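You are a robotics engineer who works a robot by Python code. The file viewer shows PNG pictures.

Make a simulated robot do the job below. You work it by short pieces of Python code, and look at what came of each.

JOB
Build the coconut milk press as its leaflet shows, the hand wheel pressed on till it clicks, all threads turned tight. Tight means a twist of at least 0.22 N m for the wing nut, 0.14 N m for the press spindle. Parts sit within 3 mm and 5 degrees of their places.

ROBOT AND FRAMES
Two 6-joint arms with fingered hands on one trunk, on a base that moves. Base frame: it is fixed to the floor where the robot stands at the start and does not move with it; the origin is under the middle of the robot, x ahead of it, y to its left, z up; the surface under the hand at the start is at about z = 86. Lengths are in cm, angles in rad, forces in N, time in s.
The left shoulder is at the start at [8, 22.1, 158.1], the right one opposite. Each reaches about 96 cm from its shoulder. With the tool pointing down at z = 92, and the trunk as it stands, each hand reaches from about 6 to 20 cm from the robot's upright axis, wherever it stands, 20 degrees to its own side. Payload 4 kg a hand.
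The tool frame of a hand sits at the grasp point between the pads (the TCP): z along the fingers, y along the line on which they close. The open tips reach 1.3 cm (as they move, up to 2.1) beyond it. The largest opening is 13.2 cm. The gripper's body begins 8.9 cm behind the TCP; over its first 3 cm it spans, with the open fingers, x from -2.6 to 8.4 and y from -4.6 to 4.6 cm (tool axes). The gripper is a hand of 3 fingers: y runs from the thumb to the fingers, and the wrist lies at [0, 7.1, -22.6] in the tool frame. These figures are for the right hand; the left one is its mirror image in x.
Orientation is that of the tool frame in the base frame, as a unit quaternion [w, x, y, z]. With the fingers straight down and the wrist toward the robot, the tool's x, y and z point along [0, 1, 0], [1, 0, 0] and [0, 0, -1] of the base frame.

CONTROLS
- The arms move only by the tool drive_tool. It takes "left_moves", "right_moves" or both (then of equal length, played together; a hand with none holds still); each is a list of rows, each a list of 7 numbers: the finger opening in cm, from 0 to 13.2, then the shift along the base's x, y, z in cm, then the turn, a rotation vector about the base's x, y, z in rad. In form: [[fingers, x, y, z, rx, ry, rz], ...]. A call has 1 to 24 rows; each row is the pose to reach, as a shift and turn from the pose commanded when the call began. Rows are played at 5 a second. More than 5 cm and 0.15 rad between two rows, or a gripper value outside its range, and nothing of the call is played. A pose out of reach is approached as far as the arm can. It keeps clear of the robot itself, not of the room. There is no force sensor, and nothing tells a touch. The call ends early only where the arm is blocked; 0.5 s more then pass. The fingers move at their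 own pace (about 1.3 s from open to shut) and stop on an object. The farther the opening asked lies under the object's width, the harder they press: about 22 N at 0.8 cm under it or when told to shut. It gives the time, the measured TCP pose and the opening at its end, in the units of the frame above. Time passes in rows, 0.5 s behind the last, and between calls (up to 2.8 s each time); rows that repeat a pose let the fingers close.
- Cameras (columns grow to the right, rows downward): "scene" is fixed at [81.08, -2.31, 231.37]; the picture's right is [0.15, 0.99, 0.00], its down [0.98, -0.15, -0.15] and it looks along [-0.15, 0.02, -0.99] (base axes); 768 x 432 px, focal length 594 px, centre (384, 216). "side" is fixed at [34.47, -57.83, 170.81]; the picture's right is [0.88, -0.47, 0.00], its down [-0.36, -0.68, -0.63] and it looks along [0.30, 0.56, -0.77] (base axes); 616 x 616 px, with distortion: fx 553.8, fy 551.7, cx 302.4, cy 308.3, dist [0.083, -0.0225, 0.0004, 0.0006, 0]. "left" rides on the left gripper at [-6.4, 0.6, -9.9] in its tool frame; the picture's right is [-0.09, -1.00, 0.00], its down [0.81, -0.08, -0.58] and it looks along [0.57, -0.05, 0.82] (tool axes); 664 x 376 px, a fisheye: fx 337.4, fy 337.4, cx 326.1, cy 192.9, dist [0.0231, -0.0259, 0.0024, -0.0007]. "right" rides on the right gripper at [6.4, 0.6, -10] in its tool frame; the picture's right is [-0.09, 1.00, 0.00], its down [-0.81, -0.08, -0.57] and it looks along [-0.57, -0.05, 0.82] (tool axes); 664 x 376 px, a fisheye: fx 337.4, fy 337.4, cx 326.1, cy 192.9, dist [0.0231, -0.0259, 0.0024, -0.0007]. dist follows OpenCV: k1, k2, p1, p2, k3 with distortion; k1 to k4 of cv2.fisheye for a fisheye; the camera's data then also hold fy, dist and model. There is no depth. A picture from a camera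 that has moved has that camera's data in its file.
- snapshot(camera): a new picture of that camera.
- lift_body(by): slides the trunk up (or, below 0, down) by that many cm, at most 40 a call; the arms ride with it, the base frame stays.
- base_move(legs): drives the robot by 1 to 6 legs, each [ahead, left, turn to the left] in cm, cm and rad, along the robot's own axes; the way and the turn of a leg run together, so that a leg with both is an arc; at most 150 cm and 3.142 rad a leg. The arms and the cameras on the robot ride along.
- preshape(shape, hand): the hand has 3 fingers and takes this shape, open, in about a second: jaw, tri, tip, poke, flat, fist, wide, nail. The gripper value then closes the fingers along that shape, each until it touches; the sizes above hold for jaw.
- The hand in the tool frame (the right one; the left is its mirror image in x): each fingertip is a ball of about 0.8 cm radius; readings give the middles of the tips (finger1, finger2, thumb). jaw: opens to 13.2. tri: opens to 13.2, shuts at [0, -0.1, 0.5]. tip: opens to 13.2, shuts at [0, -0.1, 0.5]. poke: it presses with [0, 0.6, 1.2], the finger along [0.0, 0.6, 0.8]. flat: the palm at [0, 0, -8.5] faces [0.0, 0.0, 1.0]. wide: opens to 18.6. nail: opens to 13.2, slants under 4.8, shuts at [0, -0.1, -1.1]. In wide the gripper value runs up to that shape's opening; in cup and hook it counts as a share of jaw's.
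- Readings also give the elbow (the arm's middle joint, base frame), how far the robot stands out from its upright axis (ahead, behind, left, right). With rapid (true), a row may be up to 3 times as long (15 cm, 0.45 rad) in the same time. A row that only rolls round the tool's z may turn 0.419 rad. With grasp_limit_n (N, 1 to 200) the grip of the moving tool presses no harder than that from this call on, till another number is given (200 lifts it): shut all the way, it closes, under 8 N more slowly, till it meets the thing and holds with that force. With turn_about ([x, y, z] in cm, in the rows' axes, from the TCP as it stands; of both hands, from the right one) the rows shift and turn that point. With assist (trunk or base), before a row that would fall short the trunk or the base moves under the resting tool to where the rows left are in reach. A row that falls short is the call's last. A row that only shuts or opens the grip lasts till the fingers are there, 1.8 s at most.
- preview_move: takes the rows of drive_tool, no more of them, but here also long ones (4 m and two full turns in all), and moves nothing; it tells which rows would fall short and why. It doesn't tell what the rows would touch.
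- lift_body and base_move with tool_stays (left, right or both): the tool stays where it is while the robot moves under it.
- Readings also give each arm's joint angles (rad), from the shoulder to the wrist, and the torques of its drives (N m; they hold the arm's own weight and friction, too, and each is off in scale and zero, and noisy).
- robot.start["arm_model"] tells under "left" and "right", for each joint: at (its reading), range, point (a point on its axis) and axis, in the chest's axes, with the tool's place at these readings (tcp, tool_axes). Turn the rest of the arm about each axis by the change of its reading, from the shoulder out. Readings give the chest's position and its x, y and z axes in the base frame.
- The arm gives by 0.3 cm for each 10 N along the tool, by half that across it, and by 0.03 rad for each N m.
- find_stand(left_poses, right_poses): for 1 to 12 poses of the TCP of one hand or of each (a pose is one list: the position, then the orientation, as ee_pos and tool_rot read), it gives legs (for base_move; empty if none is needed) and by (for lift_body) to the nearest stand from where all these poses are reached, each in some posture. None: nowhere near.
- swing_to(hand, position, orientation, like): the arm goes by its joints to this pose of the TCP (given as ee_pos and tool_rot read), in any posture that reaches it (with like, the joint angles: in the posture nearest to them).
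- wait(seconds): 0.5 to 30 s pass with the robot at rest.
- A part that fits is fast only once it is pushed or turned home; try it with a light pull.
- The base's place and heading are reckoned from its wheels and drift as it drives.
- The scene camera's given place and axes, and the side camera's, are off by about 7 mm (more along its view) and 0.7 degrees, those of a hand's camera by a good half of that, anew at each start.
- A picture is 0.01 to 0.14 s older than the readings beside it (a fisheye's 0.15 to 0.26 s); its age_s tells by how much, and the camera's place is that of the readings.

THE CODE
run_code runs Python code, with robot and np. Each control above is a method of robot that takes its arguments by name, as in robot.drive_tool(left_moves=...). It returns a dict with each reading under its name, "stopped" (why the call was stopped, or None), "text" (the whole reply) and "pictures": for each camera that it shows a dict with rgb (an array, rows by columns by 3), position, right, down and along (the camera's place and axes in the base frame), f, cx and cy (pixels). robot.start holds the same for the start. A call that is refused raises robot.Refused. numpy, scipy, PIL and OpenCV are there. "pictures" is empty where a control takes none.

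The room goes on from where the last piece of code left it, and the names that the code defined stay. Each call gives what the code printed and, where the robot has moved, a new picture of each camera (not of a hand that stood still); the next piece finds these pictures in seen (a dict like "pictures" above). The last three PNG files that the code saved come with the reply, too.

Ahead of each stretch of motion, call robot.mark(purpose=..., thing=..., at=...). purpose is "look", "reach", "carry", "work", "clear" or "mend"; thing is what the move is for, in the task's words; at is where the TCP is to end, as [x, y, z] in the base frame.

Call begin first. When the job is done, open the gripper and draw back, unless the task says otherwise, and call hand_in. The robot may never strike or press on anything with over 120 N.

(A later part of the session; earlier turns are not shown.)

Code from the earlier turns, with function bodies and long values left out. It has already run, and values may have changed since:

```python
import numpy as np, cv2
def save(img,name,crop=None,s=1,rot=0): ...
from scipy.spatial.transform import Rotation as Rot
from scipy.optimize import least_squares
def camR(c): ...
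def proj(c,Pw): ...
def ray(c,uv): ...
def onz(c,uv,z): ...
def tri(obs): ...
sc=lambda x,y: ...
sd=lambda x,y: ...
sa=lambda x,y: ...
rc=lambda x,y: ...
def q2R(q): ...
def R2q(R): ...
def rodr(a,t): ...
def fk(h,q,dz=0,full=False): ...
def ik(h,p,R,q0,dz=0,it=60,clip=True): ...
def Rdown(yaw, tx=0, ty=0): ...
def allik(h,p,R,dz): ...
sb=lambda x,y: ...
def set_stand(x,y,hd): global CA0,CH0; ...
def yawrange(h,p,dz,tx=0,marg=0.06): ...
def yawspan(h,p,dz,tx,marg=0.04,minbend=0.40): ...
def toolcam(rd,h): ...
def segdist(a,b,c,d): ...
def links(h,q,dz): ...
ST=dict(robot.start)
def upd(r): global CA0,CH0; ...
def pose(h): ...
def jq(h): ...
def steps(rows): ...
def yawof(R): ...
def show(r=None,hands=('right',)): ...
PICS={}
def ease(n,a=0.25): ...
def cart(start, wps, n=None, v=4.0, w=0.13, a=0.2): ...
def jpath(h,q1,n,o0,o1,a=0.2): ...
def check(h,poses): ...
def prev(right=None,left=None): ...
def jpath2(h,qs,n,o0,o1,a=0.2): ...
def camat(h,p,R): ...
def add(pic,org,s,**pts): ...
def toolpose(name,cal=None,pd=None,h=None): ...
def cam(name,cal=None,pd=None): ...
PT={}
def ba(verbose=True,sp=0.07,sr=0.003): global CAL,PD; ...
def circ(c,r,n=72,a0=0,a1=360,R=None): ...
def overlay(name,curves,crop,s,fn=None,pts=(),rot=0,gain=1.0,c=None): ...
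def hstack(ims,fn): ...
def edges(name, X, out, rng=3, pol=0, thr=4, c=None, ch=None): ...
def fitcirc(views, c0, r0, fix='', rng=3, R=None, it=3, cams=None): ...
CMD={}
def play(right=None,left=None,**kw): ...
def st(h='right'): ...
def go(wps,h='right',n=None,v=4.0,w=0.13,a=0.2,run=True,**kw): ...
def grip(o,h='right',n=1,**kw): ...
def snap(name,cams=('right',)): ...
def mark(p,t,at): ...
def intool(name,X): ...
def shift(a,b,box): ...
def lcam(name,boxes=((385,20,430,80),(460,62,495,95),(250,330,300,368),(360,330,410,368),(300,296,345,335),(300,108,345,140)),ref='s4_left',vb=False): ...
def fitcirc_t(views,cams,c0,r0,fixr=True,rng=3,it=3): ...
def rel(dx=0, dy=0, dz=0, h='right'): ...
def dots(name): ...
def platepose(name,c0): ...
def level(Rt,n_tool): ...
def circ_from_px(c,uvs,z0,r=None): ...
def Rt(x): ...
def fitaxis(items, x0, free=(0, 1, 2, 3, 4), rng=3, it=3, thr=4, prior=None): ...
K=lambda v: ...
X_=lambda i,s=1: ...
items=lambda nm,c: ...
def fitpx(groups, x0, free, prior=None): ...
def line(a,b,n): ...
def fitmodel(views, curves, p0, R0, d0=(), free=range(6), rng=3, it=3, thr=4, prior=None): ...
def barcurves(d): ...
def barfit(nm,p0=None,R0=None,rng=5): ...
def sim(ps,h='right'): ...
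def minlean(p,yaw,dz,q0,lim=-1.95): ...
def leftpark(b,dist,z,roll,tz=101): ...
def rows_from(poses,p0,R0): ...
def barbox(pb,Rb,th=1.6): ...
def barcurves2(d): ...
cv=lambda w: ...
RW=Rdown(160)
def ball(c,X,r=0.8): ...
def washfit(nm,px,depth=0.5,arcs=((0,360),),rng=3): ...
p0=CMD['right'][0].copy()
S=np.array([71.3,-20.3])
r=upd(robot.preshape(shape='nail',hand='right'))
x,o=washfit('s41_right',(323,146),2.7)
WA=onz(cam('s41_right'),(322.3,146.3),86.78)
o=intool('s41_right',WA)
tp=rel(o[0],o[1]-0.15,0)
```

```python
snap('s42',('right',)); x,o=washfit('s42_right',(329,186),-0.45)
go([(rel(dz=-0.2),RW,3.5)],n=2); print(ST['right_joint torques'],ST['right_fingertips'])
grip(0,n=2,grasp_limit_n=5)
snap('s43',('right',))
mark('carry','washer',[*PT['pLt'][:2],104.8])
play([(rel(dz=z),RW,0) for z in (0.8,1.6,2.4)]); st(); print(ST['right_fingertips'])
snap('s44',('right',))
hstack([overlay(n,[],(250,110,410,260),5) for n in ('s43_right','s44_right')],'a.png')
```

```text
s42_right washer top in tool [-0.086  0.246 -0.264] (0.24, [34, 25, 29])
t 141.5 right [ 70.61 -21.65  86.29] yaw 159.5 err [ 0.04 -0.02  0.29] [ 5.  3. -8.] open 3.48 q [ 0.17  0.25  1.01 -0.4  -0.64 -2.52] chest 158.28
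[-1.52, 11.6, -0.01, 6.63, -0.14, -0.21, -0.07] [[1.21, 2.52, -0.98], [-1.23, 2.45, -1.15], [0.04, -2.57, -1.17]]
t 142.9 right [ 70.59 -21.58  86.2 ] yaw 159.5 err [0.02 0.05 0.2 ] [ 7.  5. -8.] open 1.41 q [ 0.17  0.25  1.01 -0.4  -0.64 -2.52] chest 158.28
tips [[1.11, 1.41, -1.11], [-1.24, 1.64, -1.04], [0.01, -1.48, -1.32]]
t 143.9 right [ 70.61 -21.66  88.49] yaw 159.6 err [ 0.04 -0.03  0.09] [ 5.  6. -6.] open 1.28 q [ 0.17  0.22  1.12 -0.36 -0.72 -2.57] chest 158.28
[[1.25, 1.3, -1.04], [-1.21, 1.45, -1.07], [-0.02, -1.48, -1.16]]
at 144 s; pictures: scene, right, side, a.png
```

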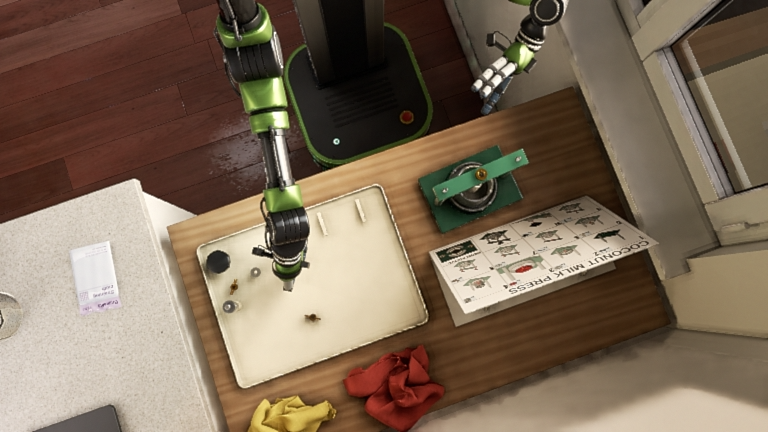

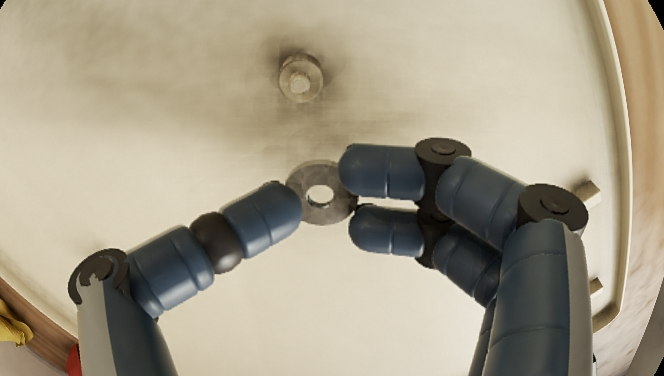

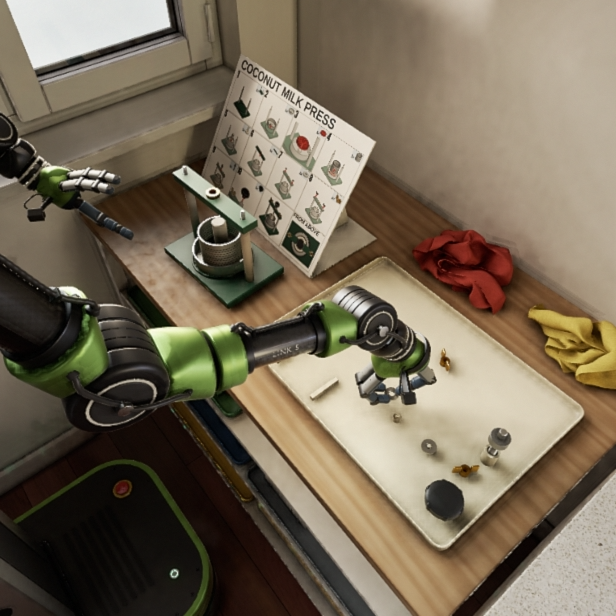

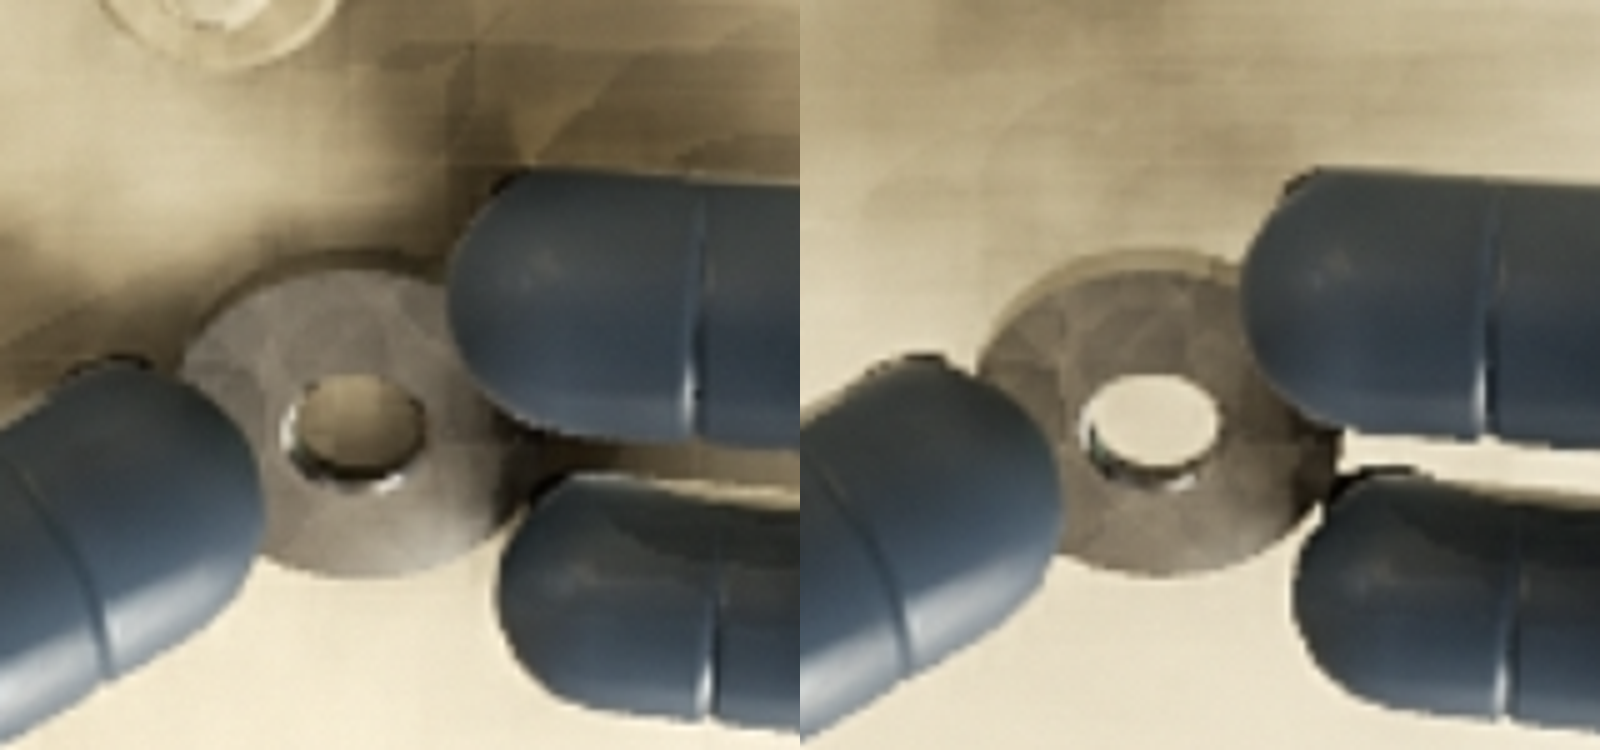

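```python
snap('s44',('right',))
def washfit2(nm,px,depth):
    c=cam(nm); p,R=toolpose(nm); X0=onz(c,px,p[2]-depth); ya=yawof(R)+90
    items=[(nm,c,K(0),K(1.243),ya+140,ya+220,0),(nm,c,K(-0.27),K(1.243),ya-20,ya+50,0),(nm,c,K(0),K(1.243),ya-20,ya+50,0),(nm,c,K(0),K(0.45),ya-60,ya+60,0)]
    g=fitaxis(items,[*X0,0,0],free=(0,1,2),rng=2); o=intool(nm,g[0][:3]); print(nm,'washer top in tool',o,g[1:]); return g[0],o
x,ow=washfit2('s44_right',(321,195.5),-0.4)
SL=(PT['pLt']+PT['pLs'])[:2]/2; SR=(PT['pRt']+PT['pRs'])[:2]/2; print(SL,SR)
RL_=Rdown(172); T=SL-(RL_@ow)[:2]-[0.12,0.03]
mark('carry','washer',[*T,104.4])
go([([69.5,-18,97],RW,0),([64,0,107],Rdown(164),0),([58.5,20,110],Rdown(170),0),([*T,108.8],RL_,0),([*T,106.7],RL_,0,0.4)])
```

```text
s44_right washer top in tool [-0.185 -0.064 -0.536] (0.37, [20, 16, 17, 30])
[56.353 31.671] [60.818 14.708]
Traceback (most recent call last):
  File "code87", line 11, in <module>
    go([([69.5,-18,97],RW,0),([64,0,107],Rdown(164),0),([58.5,20,110],Rdown(170),0),([*T,108.8],RL_,0),([*T,106.7],RL_,0,0.4)])
    ~~^^^^^^^^^^^^^^^^^^^^^^^^^^^^^^^^^^^^^^^^^^^^^^^^^^^^^^^^^^^^^^^^^^^^^^^^^^^^^^^^^^^^^^^^^^^^^^^^^^^^^^^^^^^^^^^^^^^^^^^^^
  File "code21", line 28, in go
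    r=play(**{h:ps},**kw); st(h); return r
  File "code21", line 14, in play
    r=upd(robot.drive_tool(**a,**kw))
          ~~~~~~~~~~~~~~~~^^^^^^^^^^
Refused: row 17 steps farther than a row can; nothing moved
at 144 s; pictures: scene, side
```

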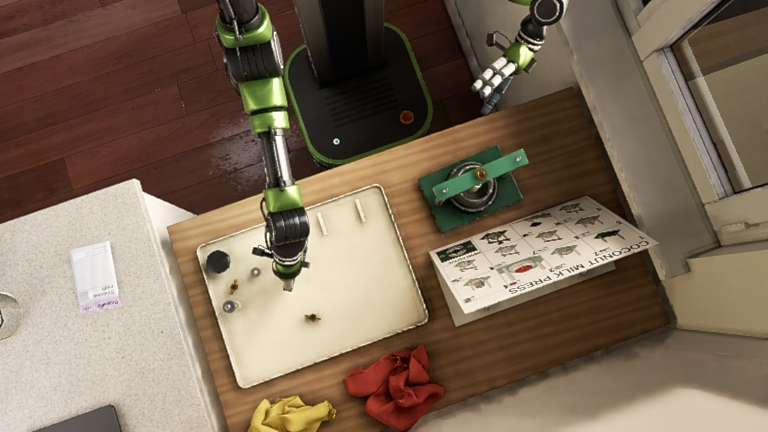

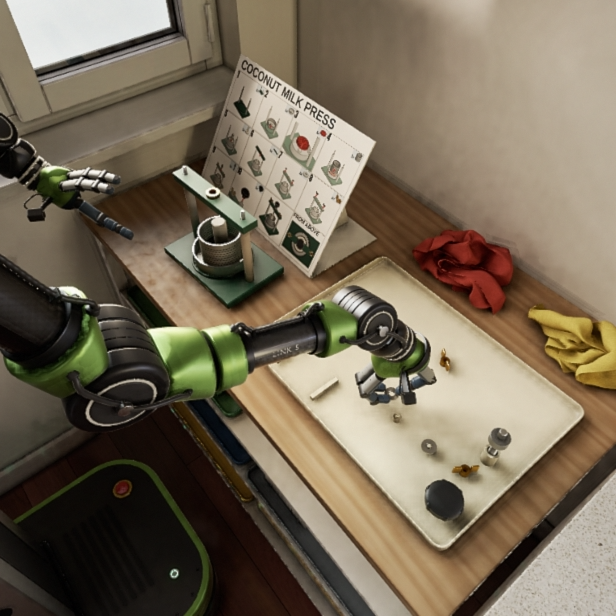

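```python
snap('s45',('right','left','side'))
x,ow=washfit2('s45_right',(321,195.5),-0.4); print(x[:3])
cv=[circ(x[:3],1.243,36),circ([*SL,105.95],0.36,16),circ([*SL,104.25],0.475,16)]
overlay('s45_right',cv,(230,60,420,260),6,'a.png',gain=1.0)
LB=((385,95,420,120),(455,24,480,50),(560,225,590,250),(350,325,400,365),(420,290,460,320))
def lcam(name,vb=False,ref='s30_left',boxes=LB):
    c=dict(cam(ref)); A=[];B=[]
    for b in boxes:
        s=shift(ref,name,b)
        if s is not None and s[2]>0.85: m=np.array([(b[0]+b[2])/2,(b[1]+b[3])/2]); A.append(ray(c,m)[0]); B.append(ray(c,m+s[:2])[0])
    if len(A)>=2:
        Rc=Rot.align_vectors(np.array(A),np.array(B))[0].as_matrix()@camR(c); c.update(right=Rc[:,0],down=Rc[:,1],along=Rc[:,2])
    if vb: print('lcam',len(A))
    return c
cl=lcam('s45_left',vb=True)
overlay('s45_left',cv,(240,240,370,350),8,'b.png',gain=1.3,rot=-90,c=cl)
```

```text
s45_right washer top in tool [-0.198 -0.07  -0.514] (0.35, [19, 16, 17, 30])
[ 70.747 -21.502  89.004]
lcam 5
at 144 s; pictures: a.png, b.png
```

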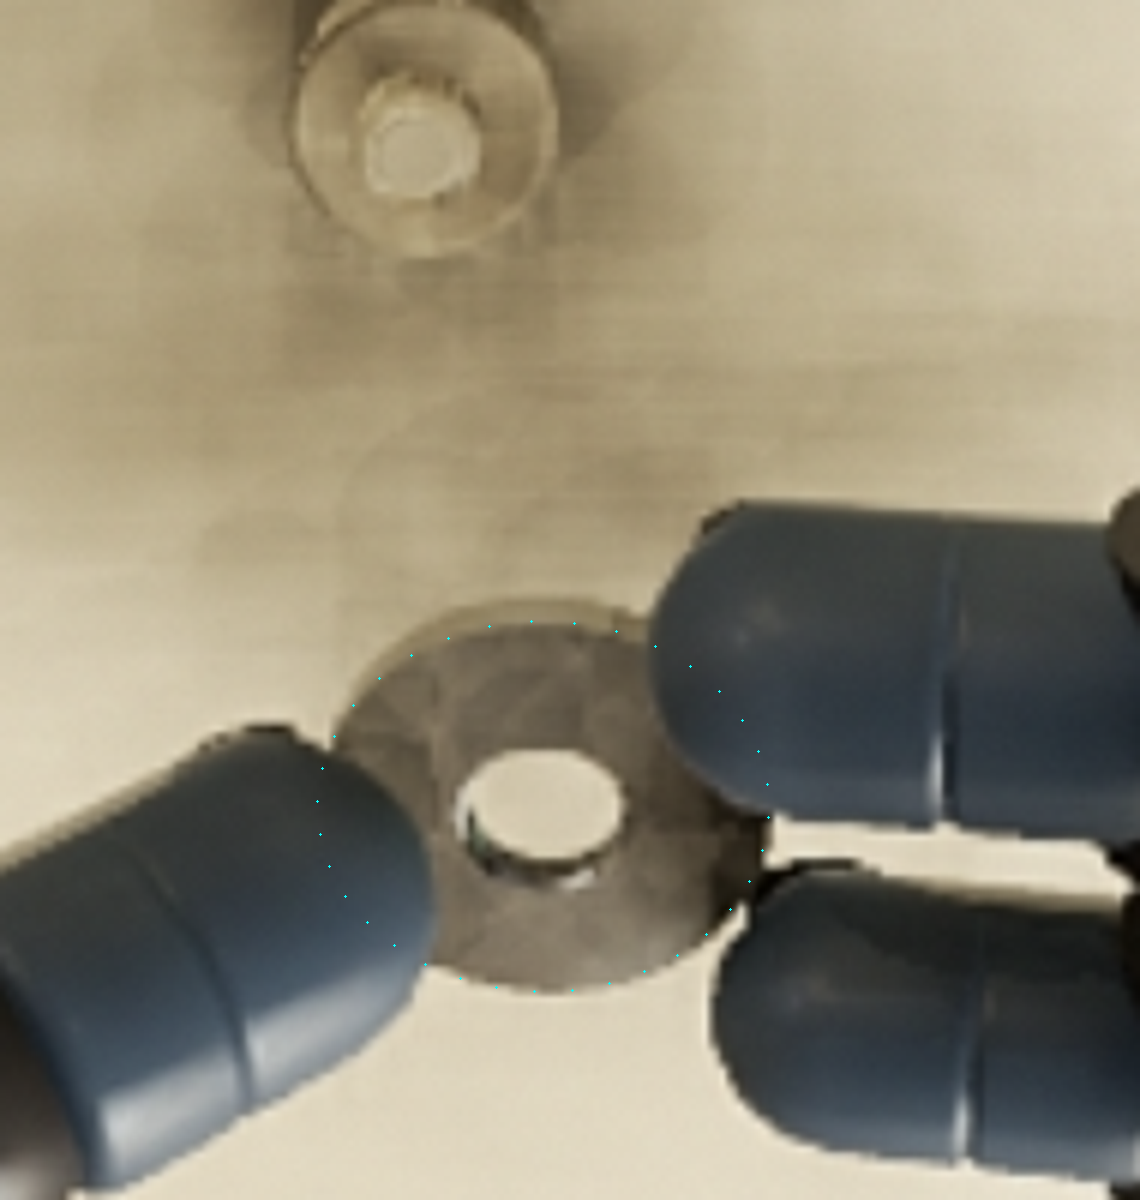

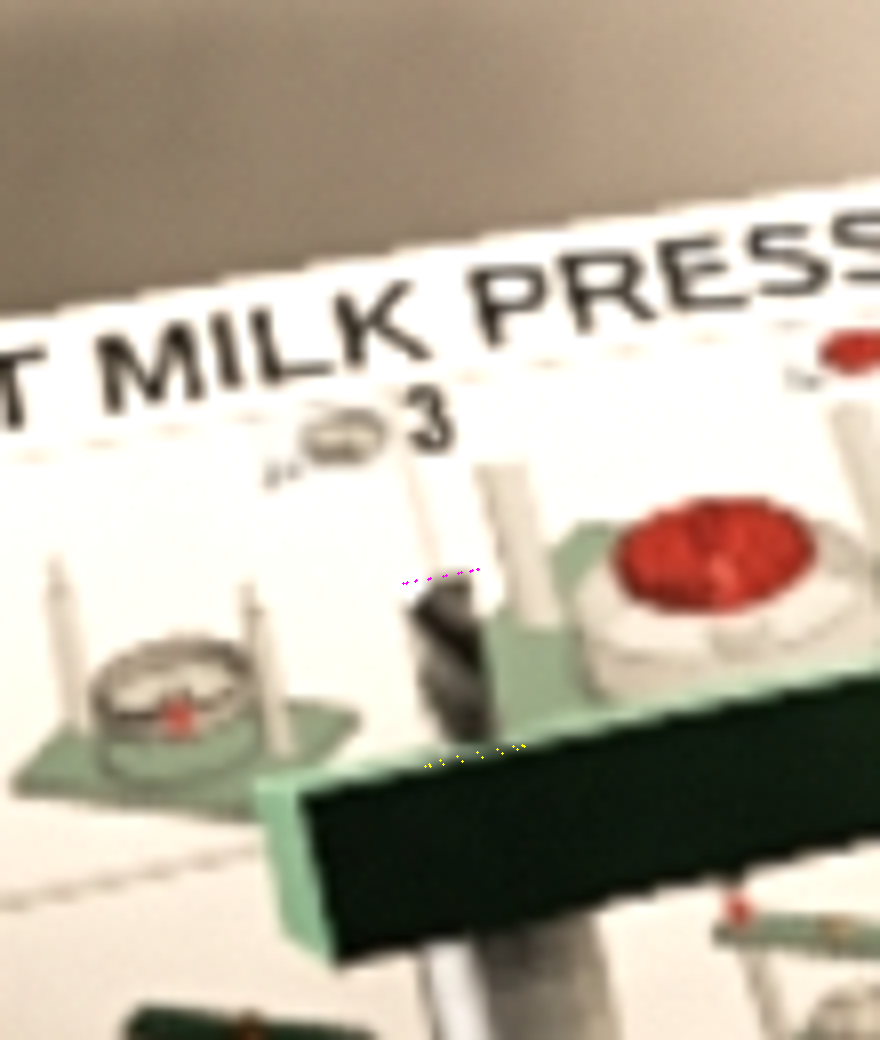

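```python
_cart=cart
def cart(start,wps,n=None,v=4.0,w=0.13,a=0.2):
    ps=_cart(start,wps,n,v,w,a)
    while True:
        dp,dr=steps(rows_from(ps,np.array(start[0]),start[1]))
        if dp<=4.85 and dr<=0.148: return ps
        ps=_cart(start,wps,len(ps)+1,v,w,a)
mark('carry','washer',[*T,104.4])
go([([69.5,-18,97],RW,0),([64,0,107],Rdown(164),0),([58.5,20,110],Rdown(170),0),([*T,108.8],RL_,0,0.85),([*T,106.6],RL_,0,0.4)])
```

```text
t 149.5 right [ 56.34  31.52 106.84] yaw 171.7 err [0.2  0.05 0.24] [ 5.  7. -5.] open 1.3 q [-0.86  0.65  0.99 -0.65 -1.39 -1.9 ] chest 158.45
at 149 s; pictures: scene, right, side
```

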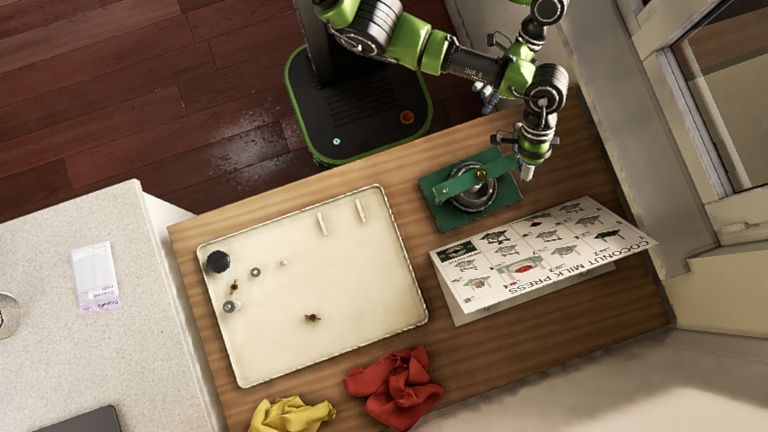

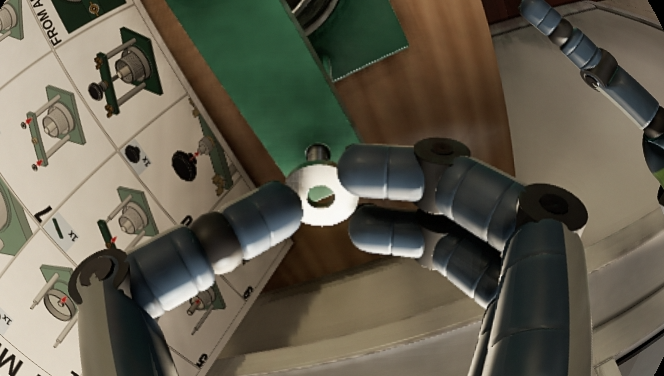

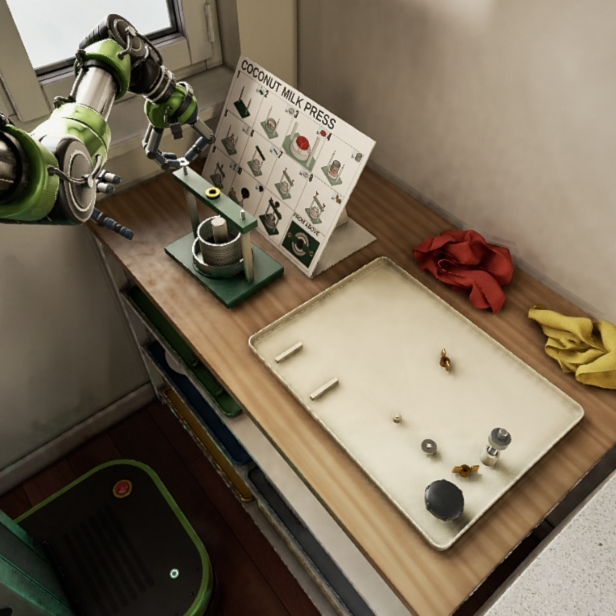

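```python
snap('s45',('right','left','side'))
x,ow=washfit2('s45_right',(321,195.5),-0.5); print(x[:3])
Rbar=Rot.from_euler('z',np.degrees(np.arctan2(*(SL-SR)[[1,0]])),degrees=True).as_matrix()
def endcurves(sg):
    def cv(d):
        w=1.696; Ln=lambda a,b,o,n=20:(line(a,b,n),line(a,b,n)+o)
        return [Ln([-sg*6,w,0],[sg*d[0],w,0],[0,.1,0]),Ln([-sg*6,-w,0],[sg*d[1],-w,0],[0,-.1,0]),(circ([0,0,0],0.475,24,d[2],d[3]),circ([0,0,0],0.52,24,d[2],d[3]))]
    return cv
cr=cam('s45_right')
f=fitmodel([('s45_right',cr,(0,1,2))],endcurves(1),[*SL,104.25],Rbar,[0.3,-0.3,70,250],free=(0,1,2,5),rng=4); print(f[0],f[3:])
print('stud foot in tool',intool('s45_right',f[0]),'washer-stud',x[:3]-f[0])
cv=[circ(x[:3],1.243,36),circ([*f[0][:2],f[0][2]+1.7],0.36,16)]+[f[0]+X@f[1].T for X,_ in endcurves(1)(f[2])]
overlay('s45_right',cv,(200,30,420,240),5,'a.png',gain=1.0)
cl=lcam('s45_left',vb=True)
overlay('s45_left',cv[:2],(240,240,370,350),7,'b.png',gain=1.3,rot=-90,c=cl)
```

```text
s45_right washer top in tool [-0.158 -0.056 -0.618] (0.21, [20, 16, 16, 30])
[ 56.423  31.665 107.458]
[ 56.354  31.092 105.714] (0.21, [11, 17])
stud foot in tool [ 0.426 -0.084  1.124] washer-stud [0.069 0.573 1.744]
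lcam 5
at 149 s; pictures: a.png, b.png
```

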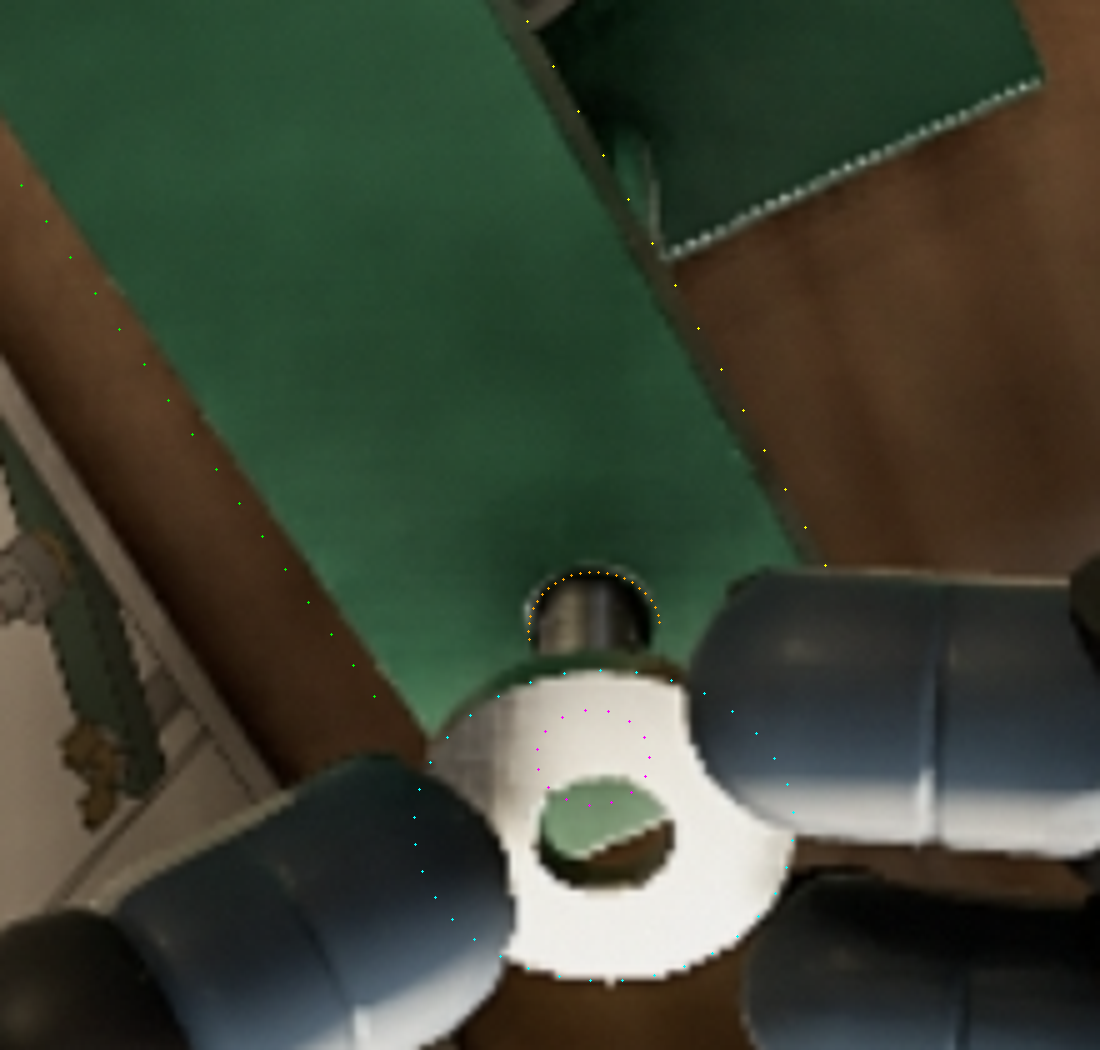

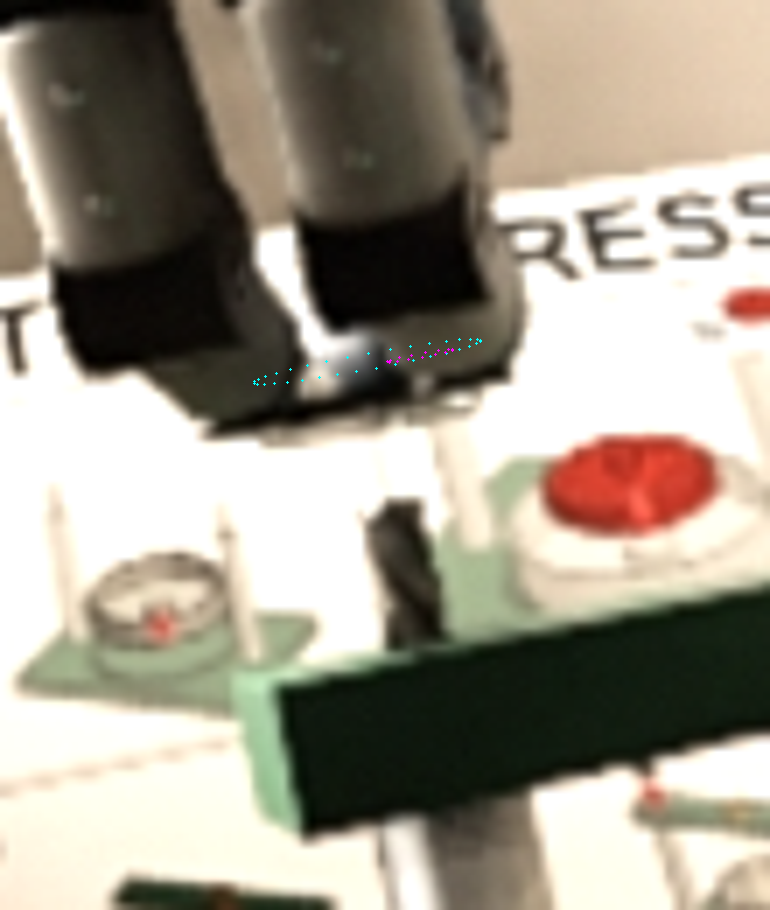

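```python
def barpx(c,near,far,hole,end=None,sg=1):
    def f(x):
        Rb_=Rot.from_euler('z',x[3]).as_matrix()@Rbar; L=lambda px:(np.atleast_2d(onz(c,px,x[2]))-x[:3])@Rb_
        o=[L(near)[:,1]-1.696,L(far)[:,1]+1.696,L(hole)[0,:2]]
        if end is not None: o.append(L(end)[:,0]-sg*1.93)
        return np.concatenate(o)
    s=least_squares(f,[*onz(c,hole,104.25),0]); return s.x,s.fun.round(2)
U=lambda pts,o=(200,30),s=5:np.array(pts,float)/s+o
b,res=barpx(cr,U([(490,0),(640,280),(805,560)]),U([(0,115),(200,410),(430,735)]),U([(592,615)]),U([(585,858),(668,820)])); print(b,res,intool('s45_right',b[:3]))
p,R=toolpose('s45_right')
for dep in (-0.25,-0.35):
    wc=onz(cr,U([(607,832)]),p[2]-dep); print(dep,intool('s45_right',wc),'washer-stud',wc-b[:3],R.T@(wc-b[:3]))
```

```text
[ 56.474  31.532 104.721   0.007] [ 0.02 -0.06  0.    0.02  0.    0.01 -0.06  0.02  0.04  0.03] [-0.023 -0.147  2.118]
-0.25 [-0.386 -0.06  -0.249] washer-stud [-0.017  0.36   2.369] [-0.363  0.086 -2.367]
-0.35 [-0.316 -0.053 -0.349] washer-stud [-0.034  0.291  2.469] [-0.293  0.094 -2.468]
at 149 s; pictures: none, as the robot has not moved
```

```python
pbar=np.array([*(SL+SR)/2,104.25])
cv=barbox(pbar,Rbar,1.48)+[circ([*SL,105.95],0.36,16)]
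overlay('s45_right',cv,(180,0,440,240),5.5,'a.png',gain=1.5,pts=[PT['bNL'],PT['bFL'],PT['faBL'],PT['faTL']])
print(PICS['s45_right']['position'],cr['position'],PICS['s45_right']['tp'])
cl=lcam('s45_left'); overlay('s45_left',cv,(270,70,380,340),5,'b.png',gain=1.3,rot=-90,c=cl)
```

```text
[ 54.9   25.18 116.53] [ 54.892  25.475 116.446] [ 56.34  31.52 106.84]
at 149 s; pictures: a.png, b.png
```

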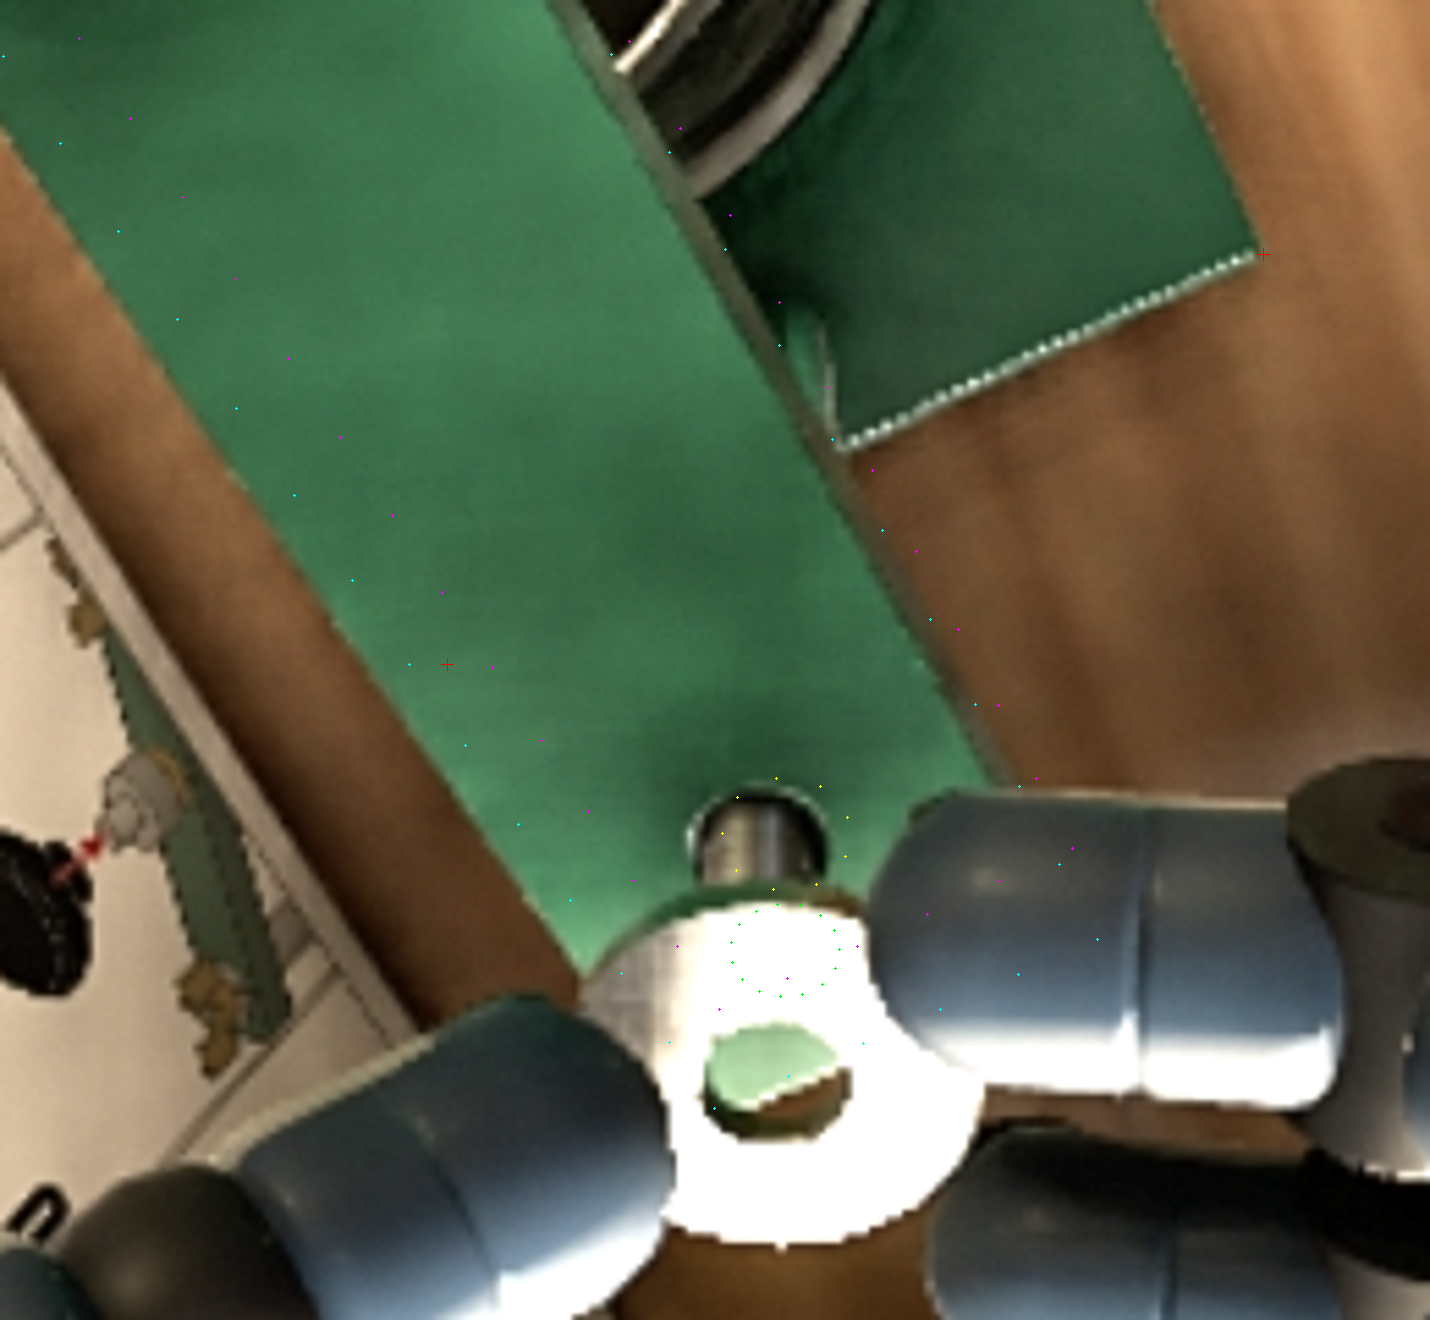

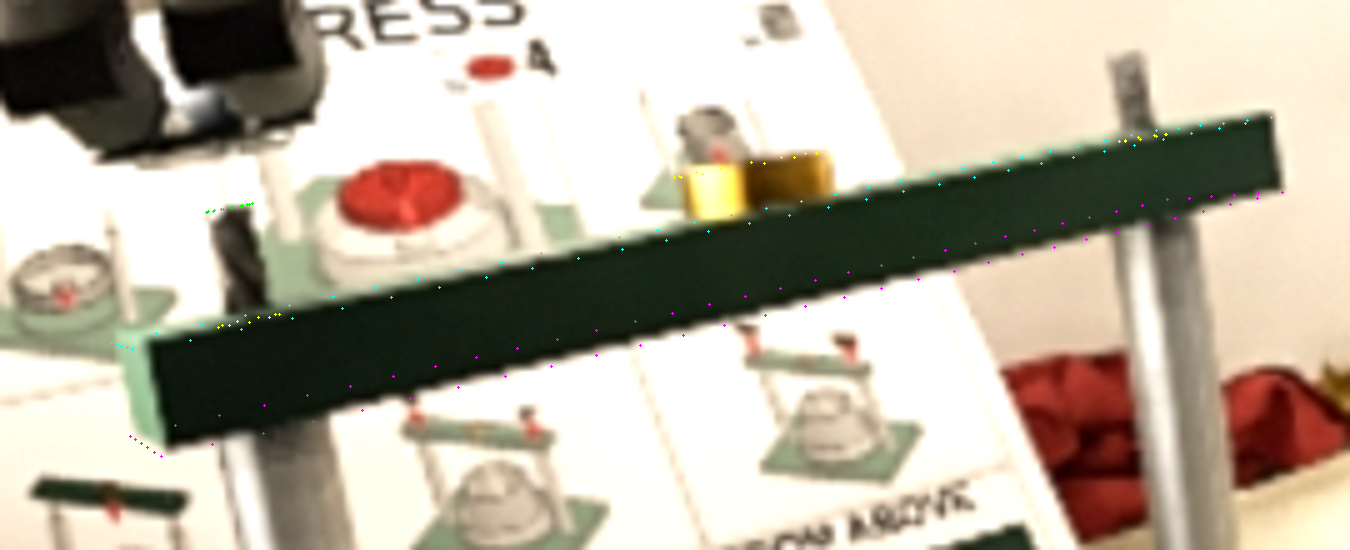

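```python
go([(rel(0.16,-0.09,-0.7),RL_,0)],n=4)
```

```text
t 150.5 right [ 56.33  31.22 106.1 ] yaw 171.7 err [ 0.12 -0.08  0.2 ] [ 5.  7. -5.] open 1.3 q [-0.86  0.65  0.98 -0.65 -1.37 -1.9 ] chest 158.45
at 150 s; pictures: scene, right, side
```

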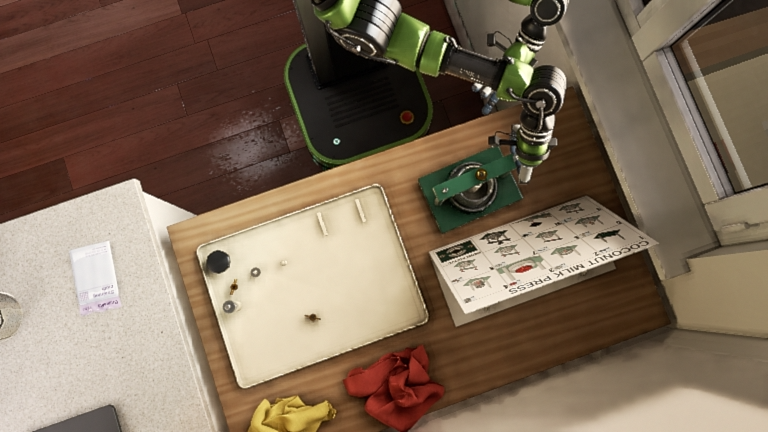

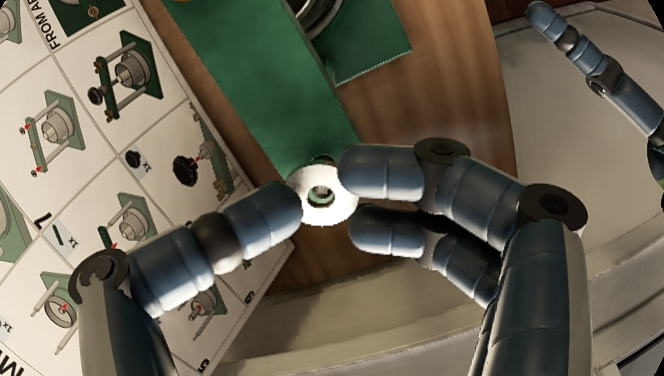

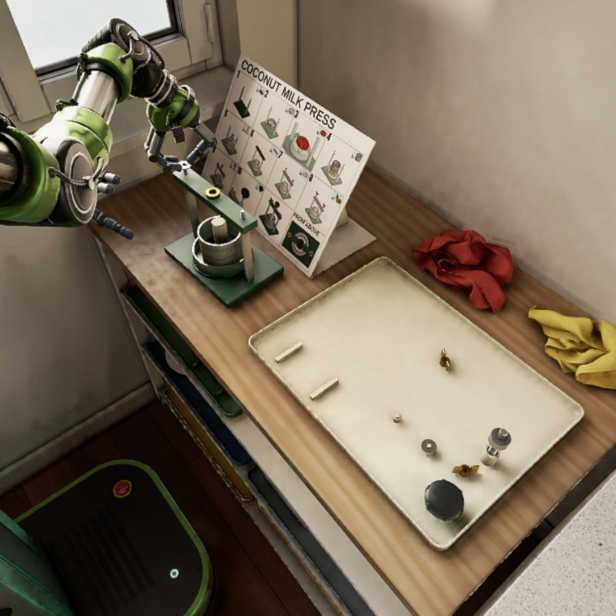

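```python
snap('s46',('right','left'))
overlay('s46_right',[],(240,100,400,240),7,'a.png',gain=1.0)
overlay('s46_left',[],(260,255,340,335),11,'b.png',gain=1.0,rot=-90)
```

```text
at 150 s; pictures: a.png, b.png
```

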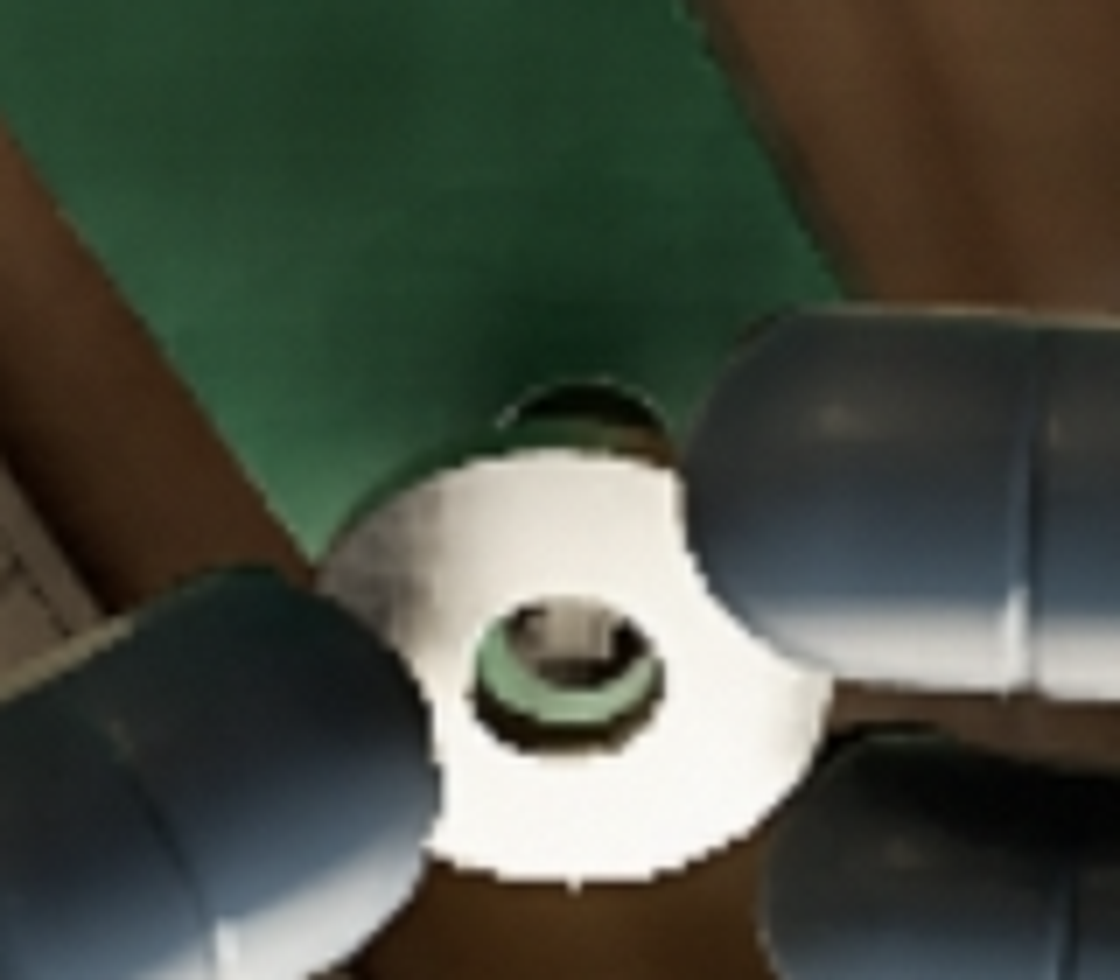

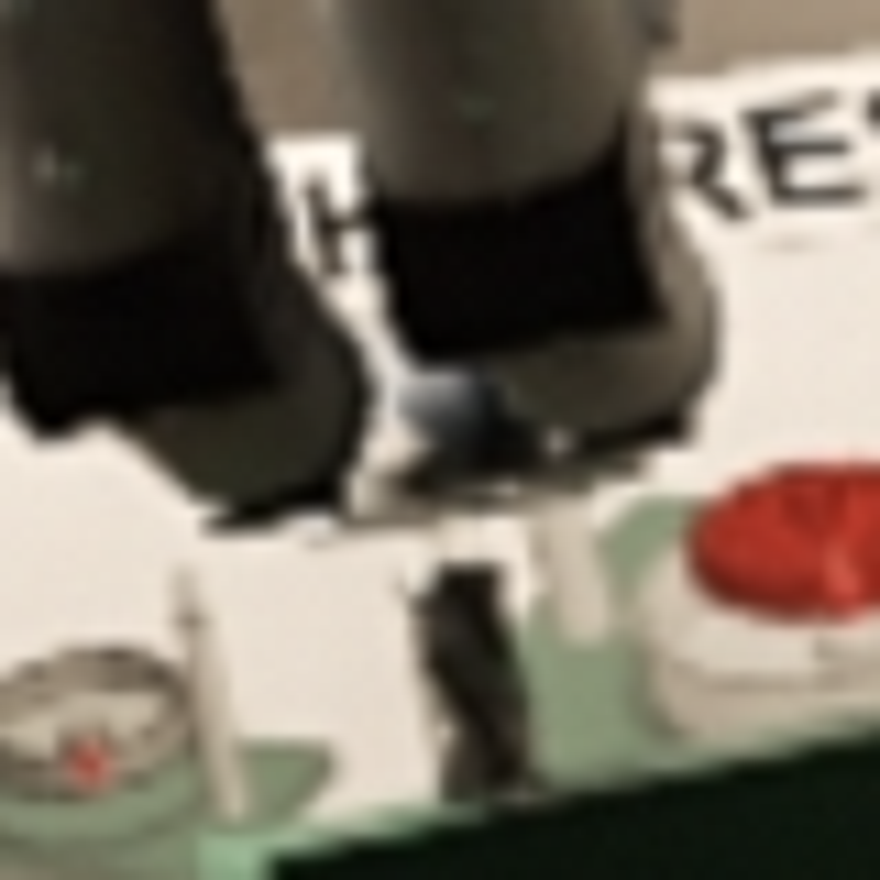

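```python
p1=rel(-0.10,0.05,0)
play([(p1+[0,0,z],RL_,0) for z in (0,-0.1,-0.3,-0.55,-0.85,-1.2,-1.5,-1.65)]); st(); print(ST['right_joint torques'],ST['right_fingertips'])
snap('s47',('right','left'))
hstack([overlay('s47_right',[],(250,130,400,250),5,gain=1.0),overlay('s47_left',[],(280,255,360,335),8,gain=1.2,rot=-90)],'a.png')
```

```text
t 152.4 right [ 56.41  31.5  104.38] yaw 171.7 err [0.23 0.1  0.13] [ 3.  5. -6.] open 1.25 q [-0.86  0.66  0.91 -0.66 -1.33 -1.86] chest 158.45
[-0.83, 21.87, -0.37, 8.42, -0.56, 0.11, 0.05] [[1.16, 1.12, -1.07], [-1.21, 1.45, -1.07], [-0.01, -1.47, -1.22]]
at 152 s; pictures: scene, right, side, a.png
```

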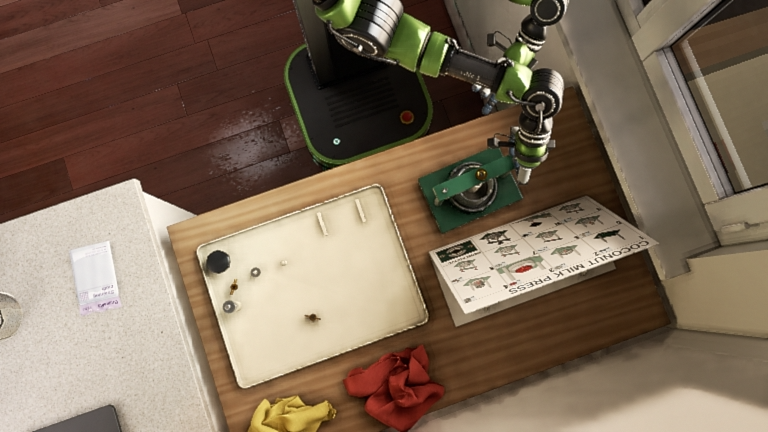

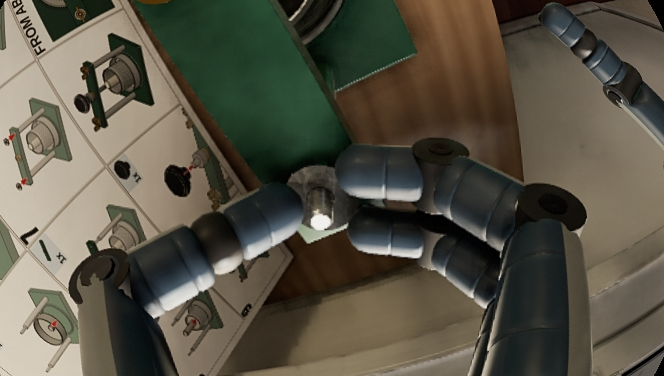

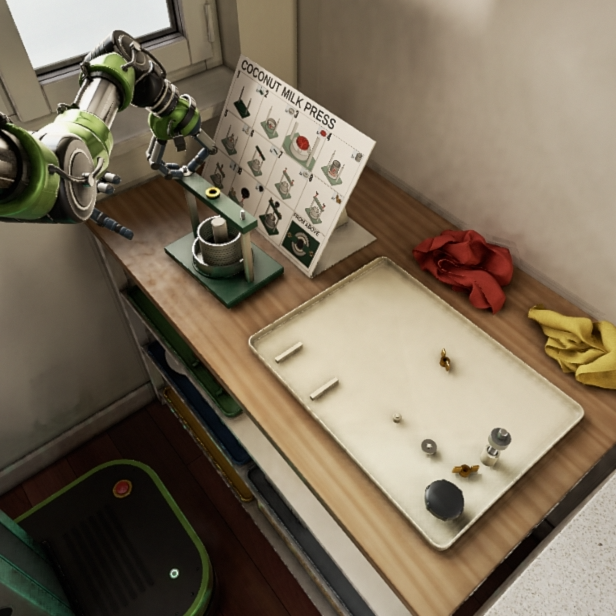

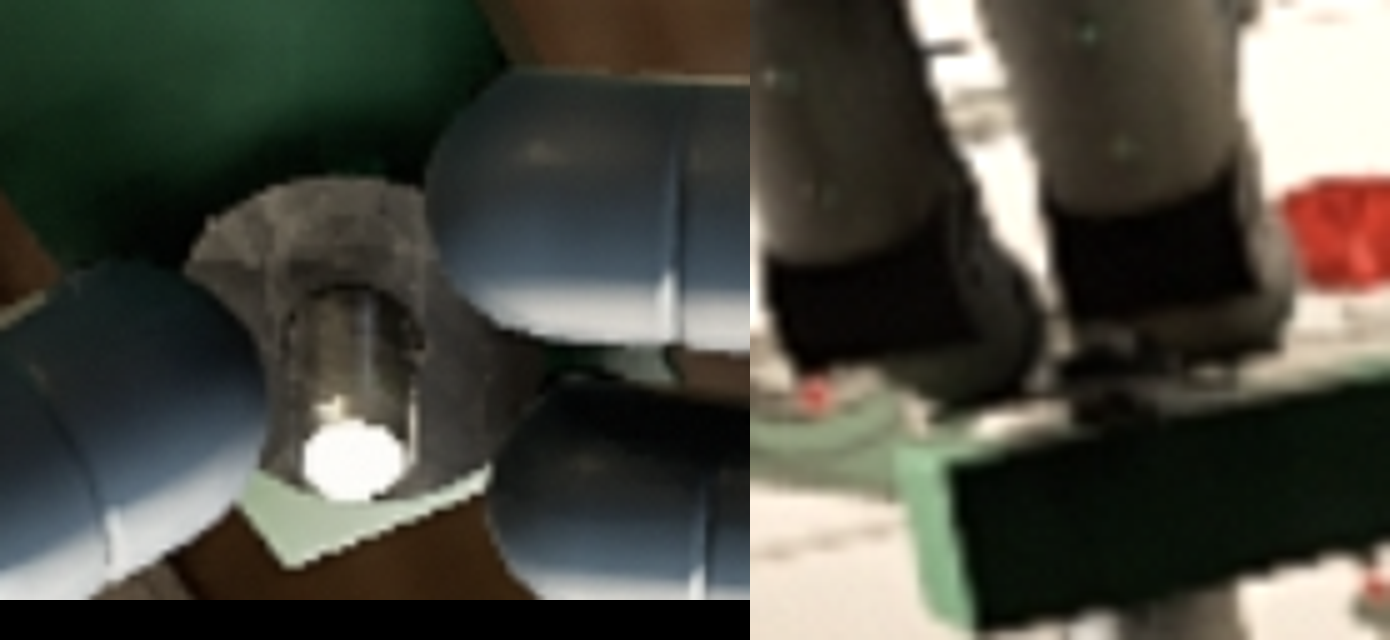

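```python
def onplane_tool(nm,px,x):
    c=cam(nm); p,R=toolpose(nm); o=R.T@(c['position']-p); d=R.T@ray(c,px)[0]; return o+d*(x-o[0])/d[0]
for px in ((72,283),(47,295),(180,243)): print(px,onplane_tool('s41_right',px,1.05 if px[0]<100 else 0.6))
sp=PT['spin']; print(sp)
cv=[circ(sp,0.6,20),circ([*sp[:2],94.0],1.65,30),circ([*sp[:2],93.0],1.65,30),circ([*sp[:2],89.3],1.1,30),circ([*sp[:2],86.5],1.1,30)]
hstack([overlay('s45_side',cv,(470,415,525,480),12),overlay('s14_right',cv,(470,0,590,50),6)],'a.png')
overlay('s41_right',[],(30,150,280,376),4,'b.png')
```

```text
(72, 283) [ 1.05  -6.273 -5.359]
(47, 295) [ 1.05  -6.992 -5.855]
(180, 243) [ 0.6   -3.781 -3.373]
[ 78.512 -37.591  95.482]
at 152 s; pictures: a.png, b.png
```

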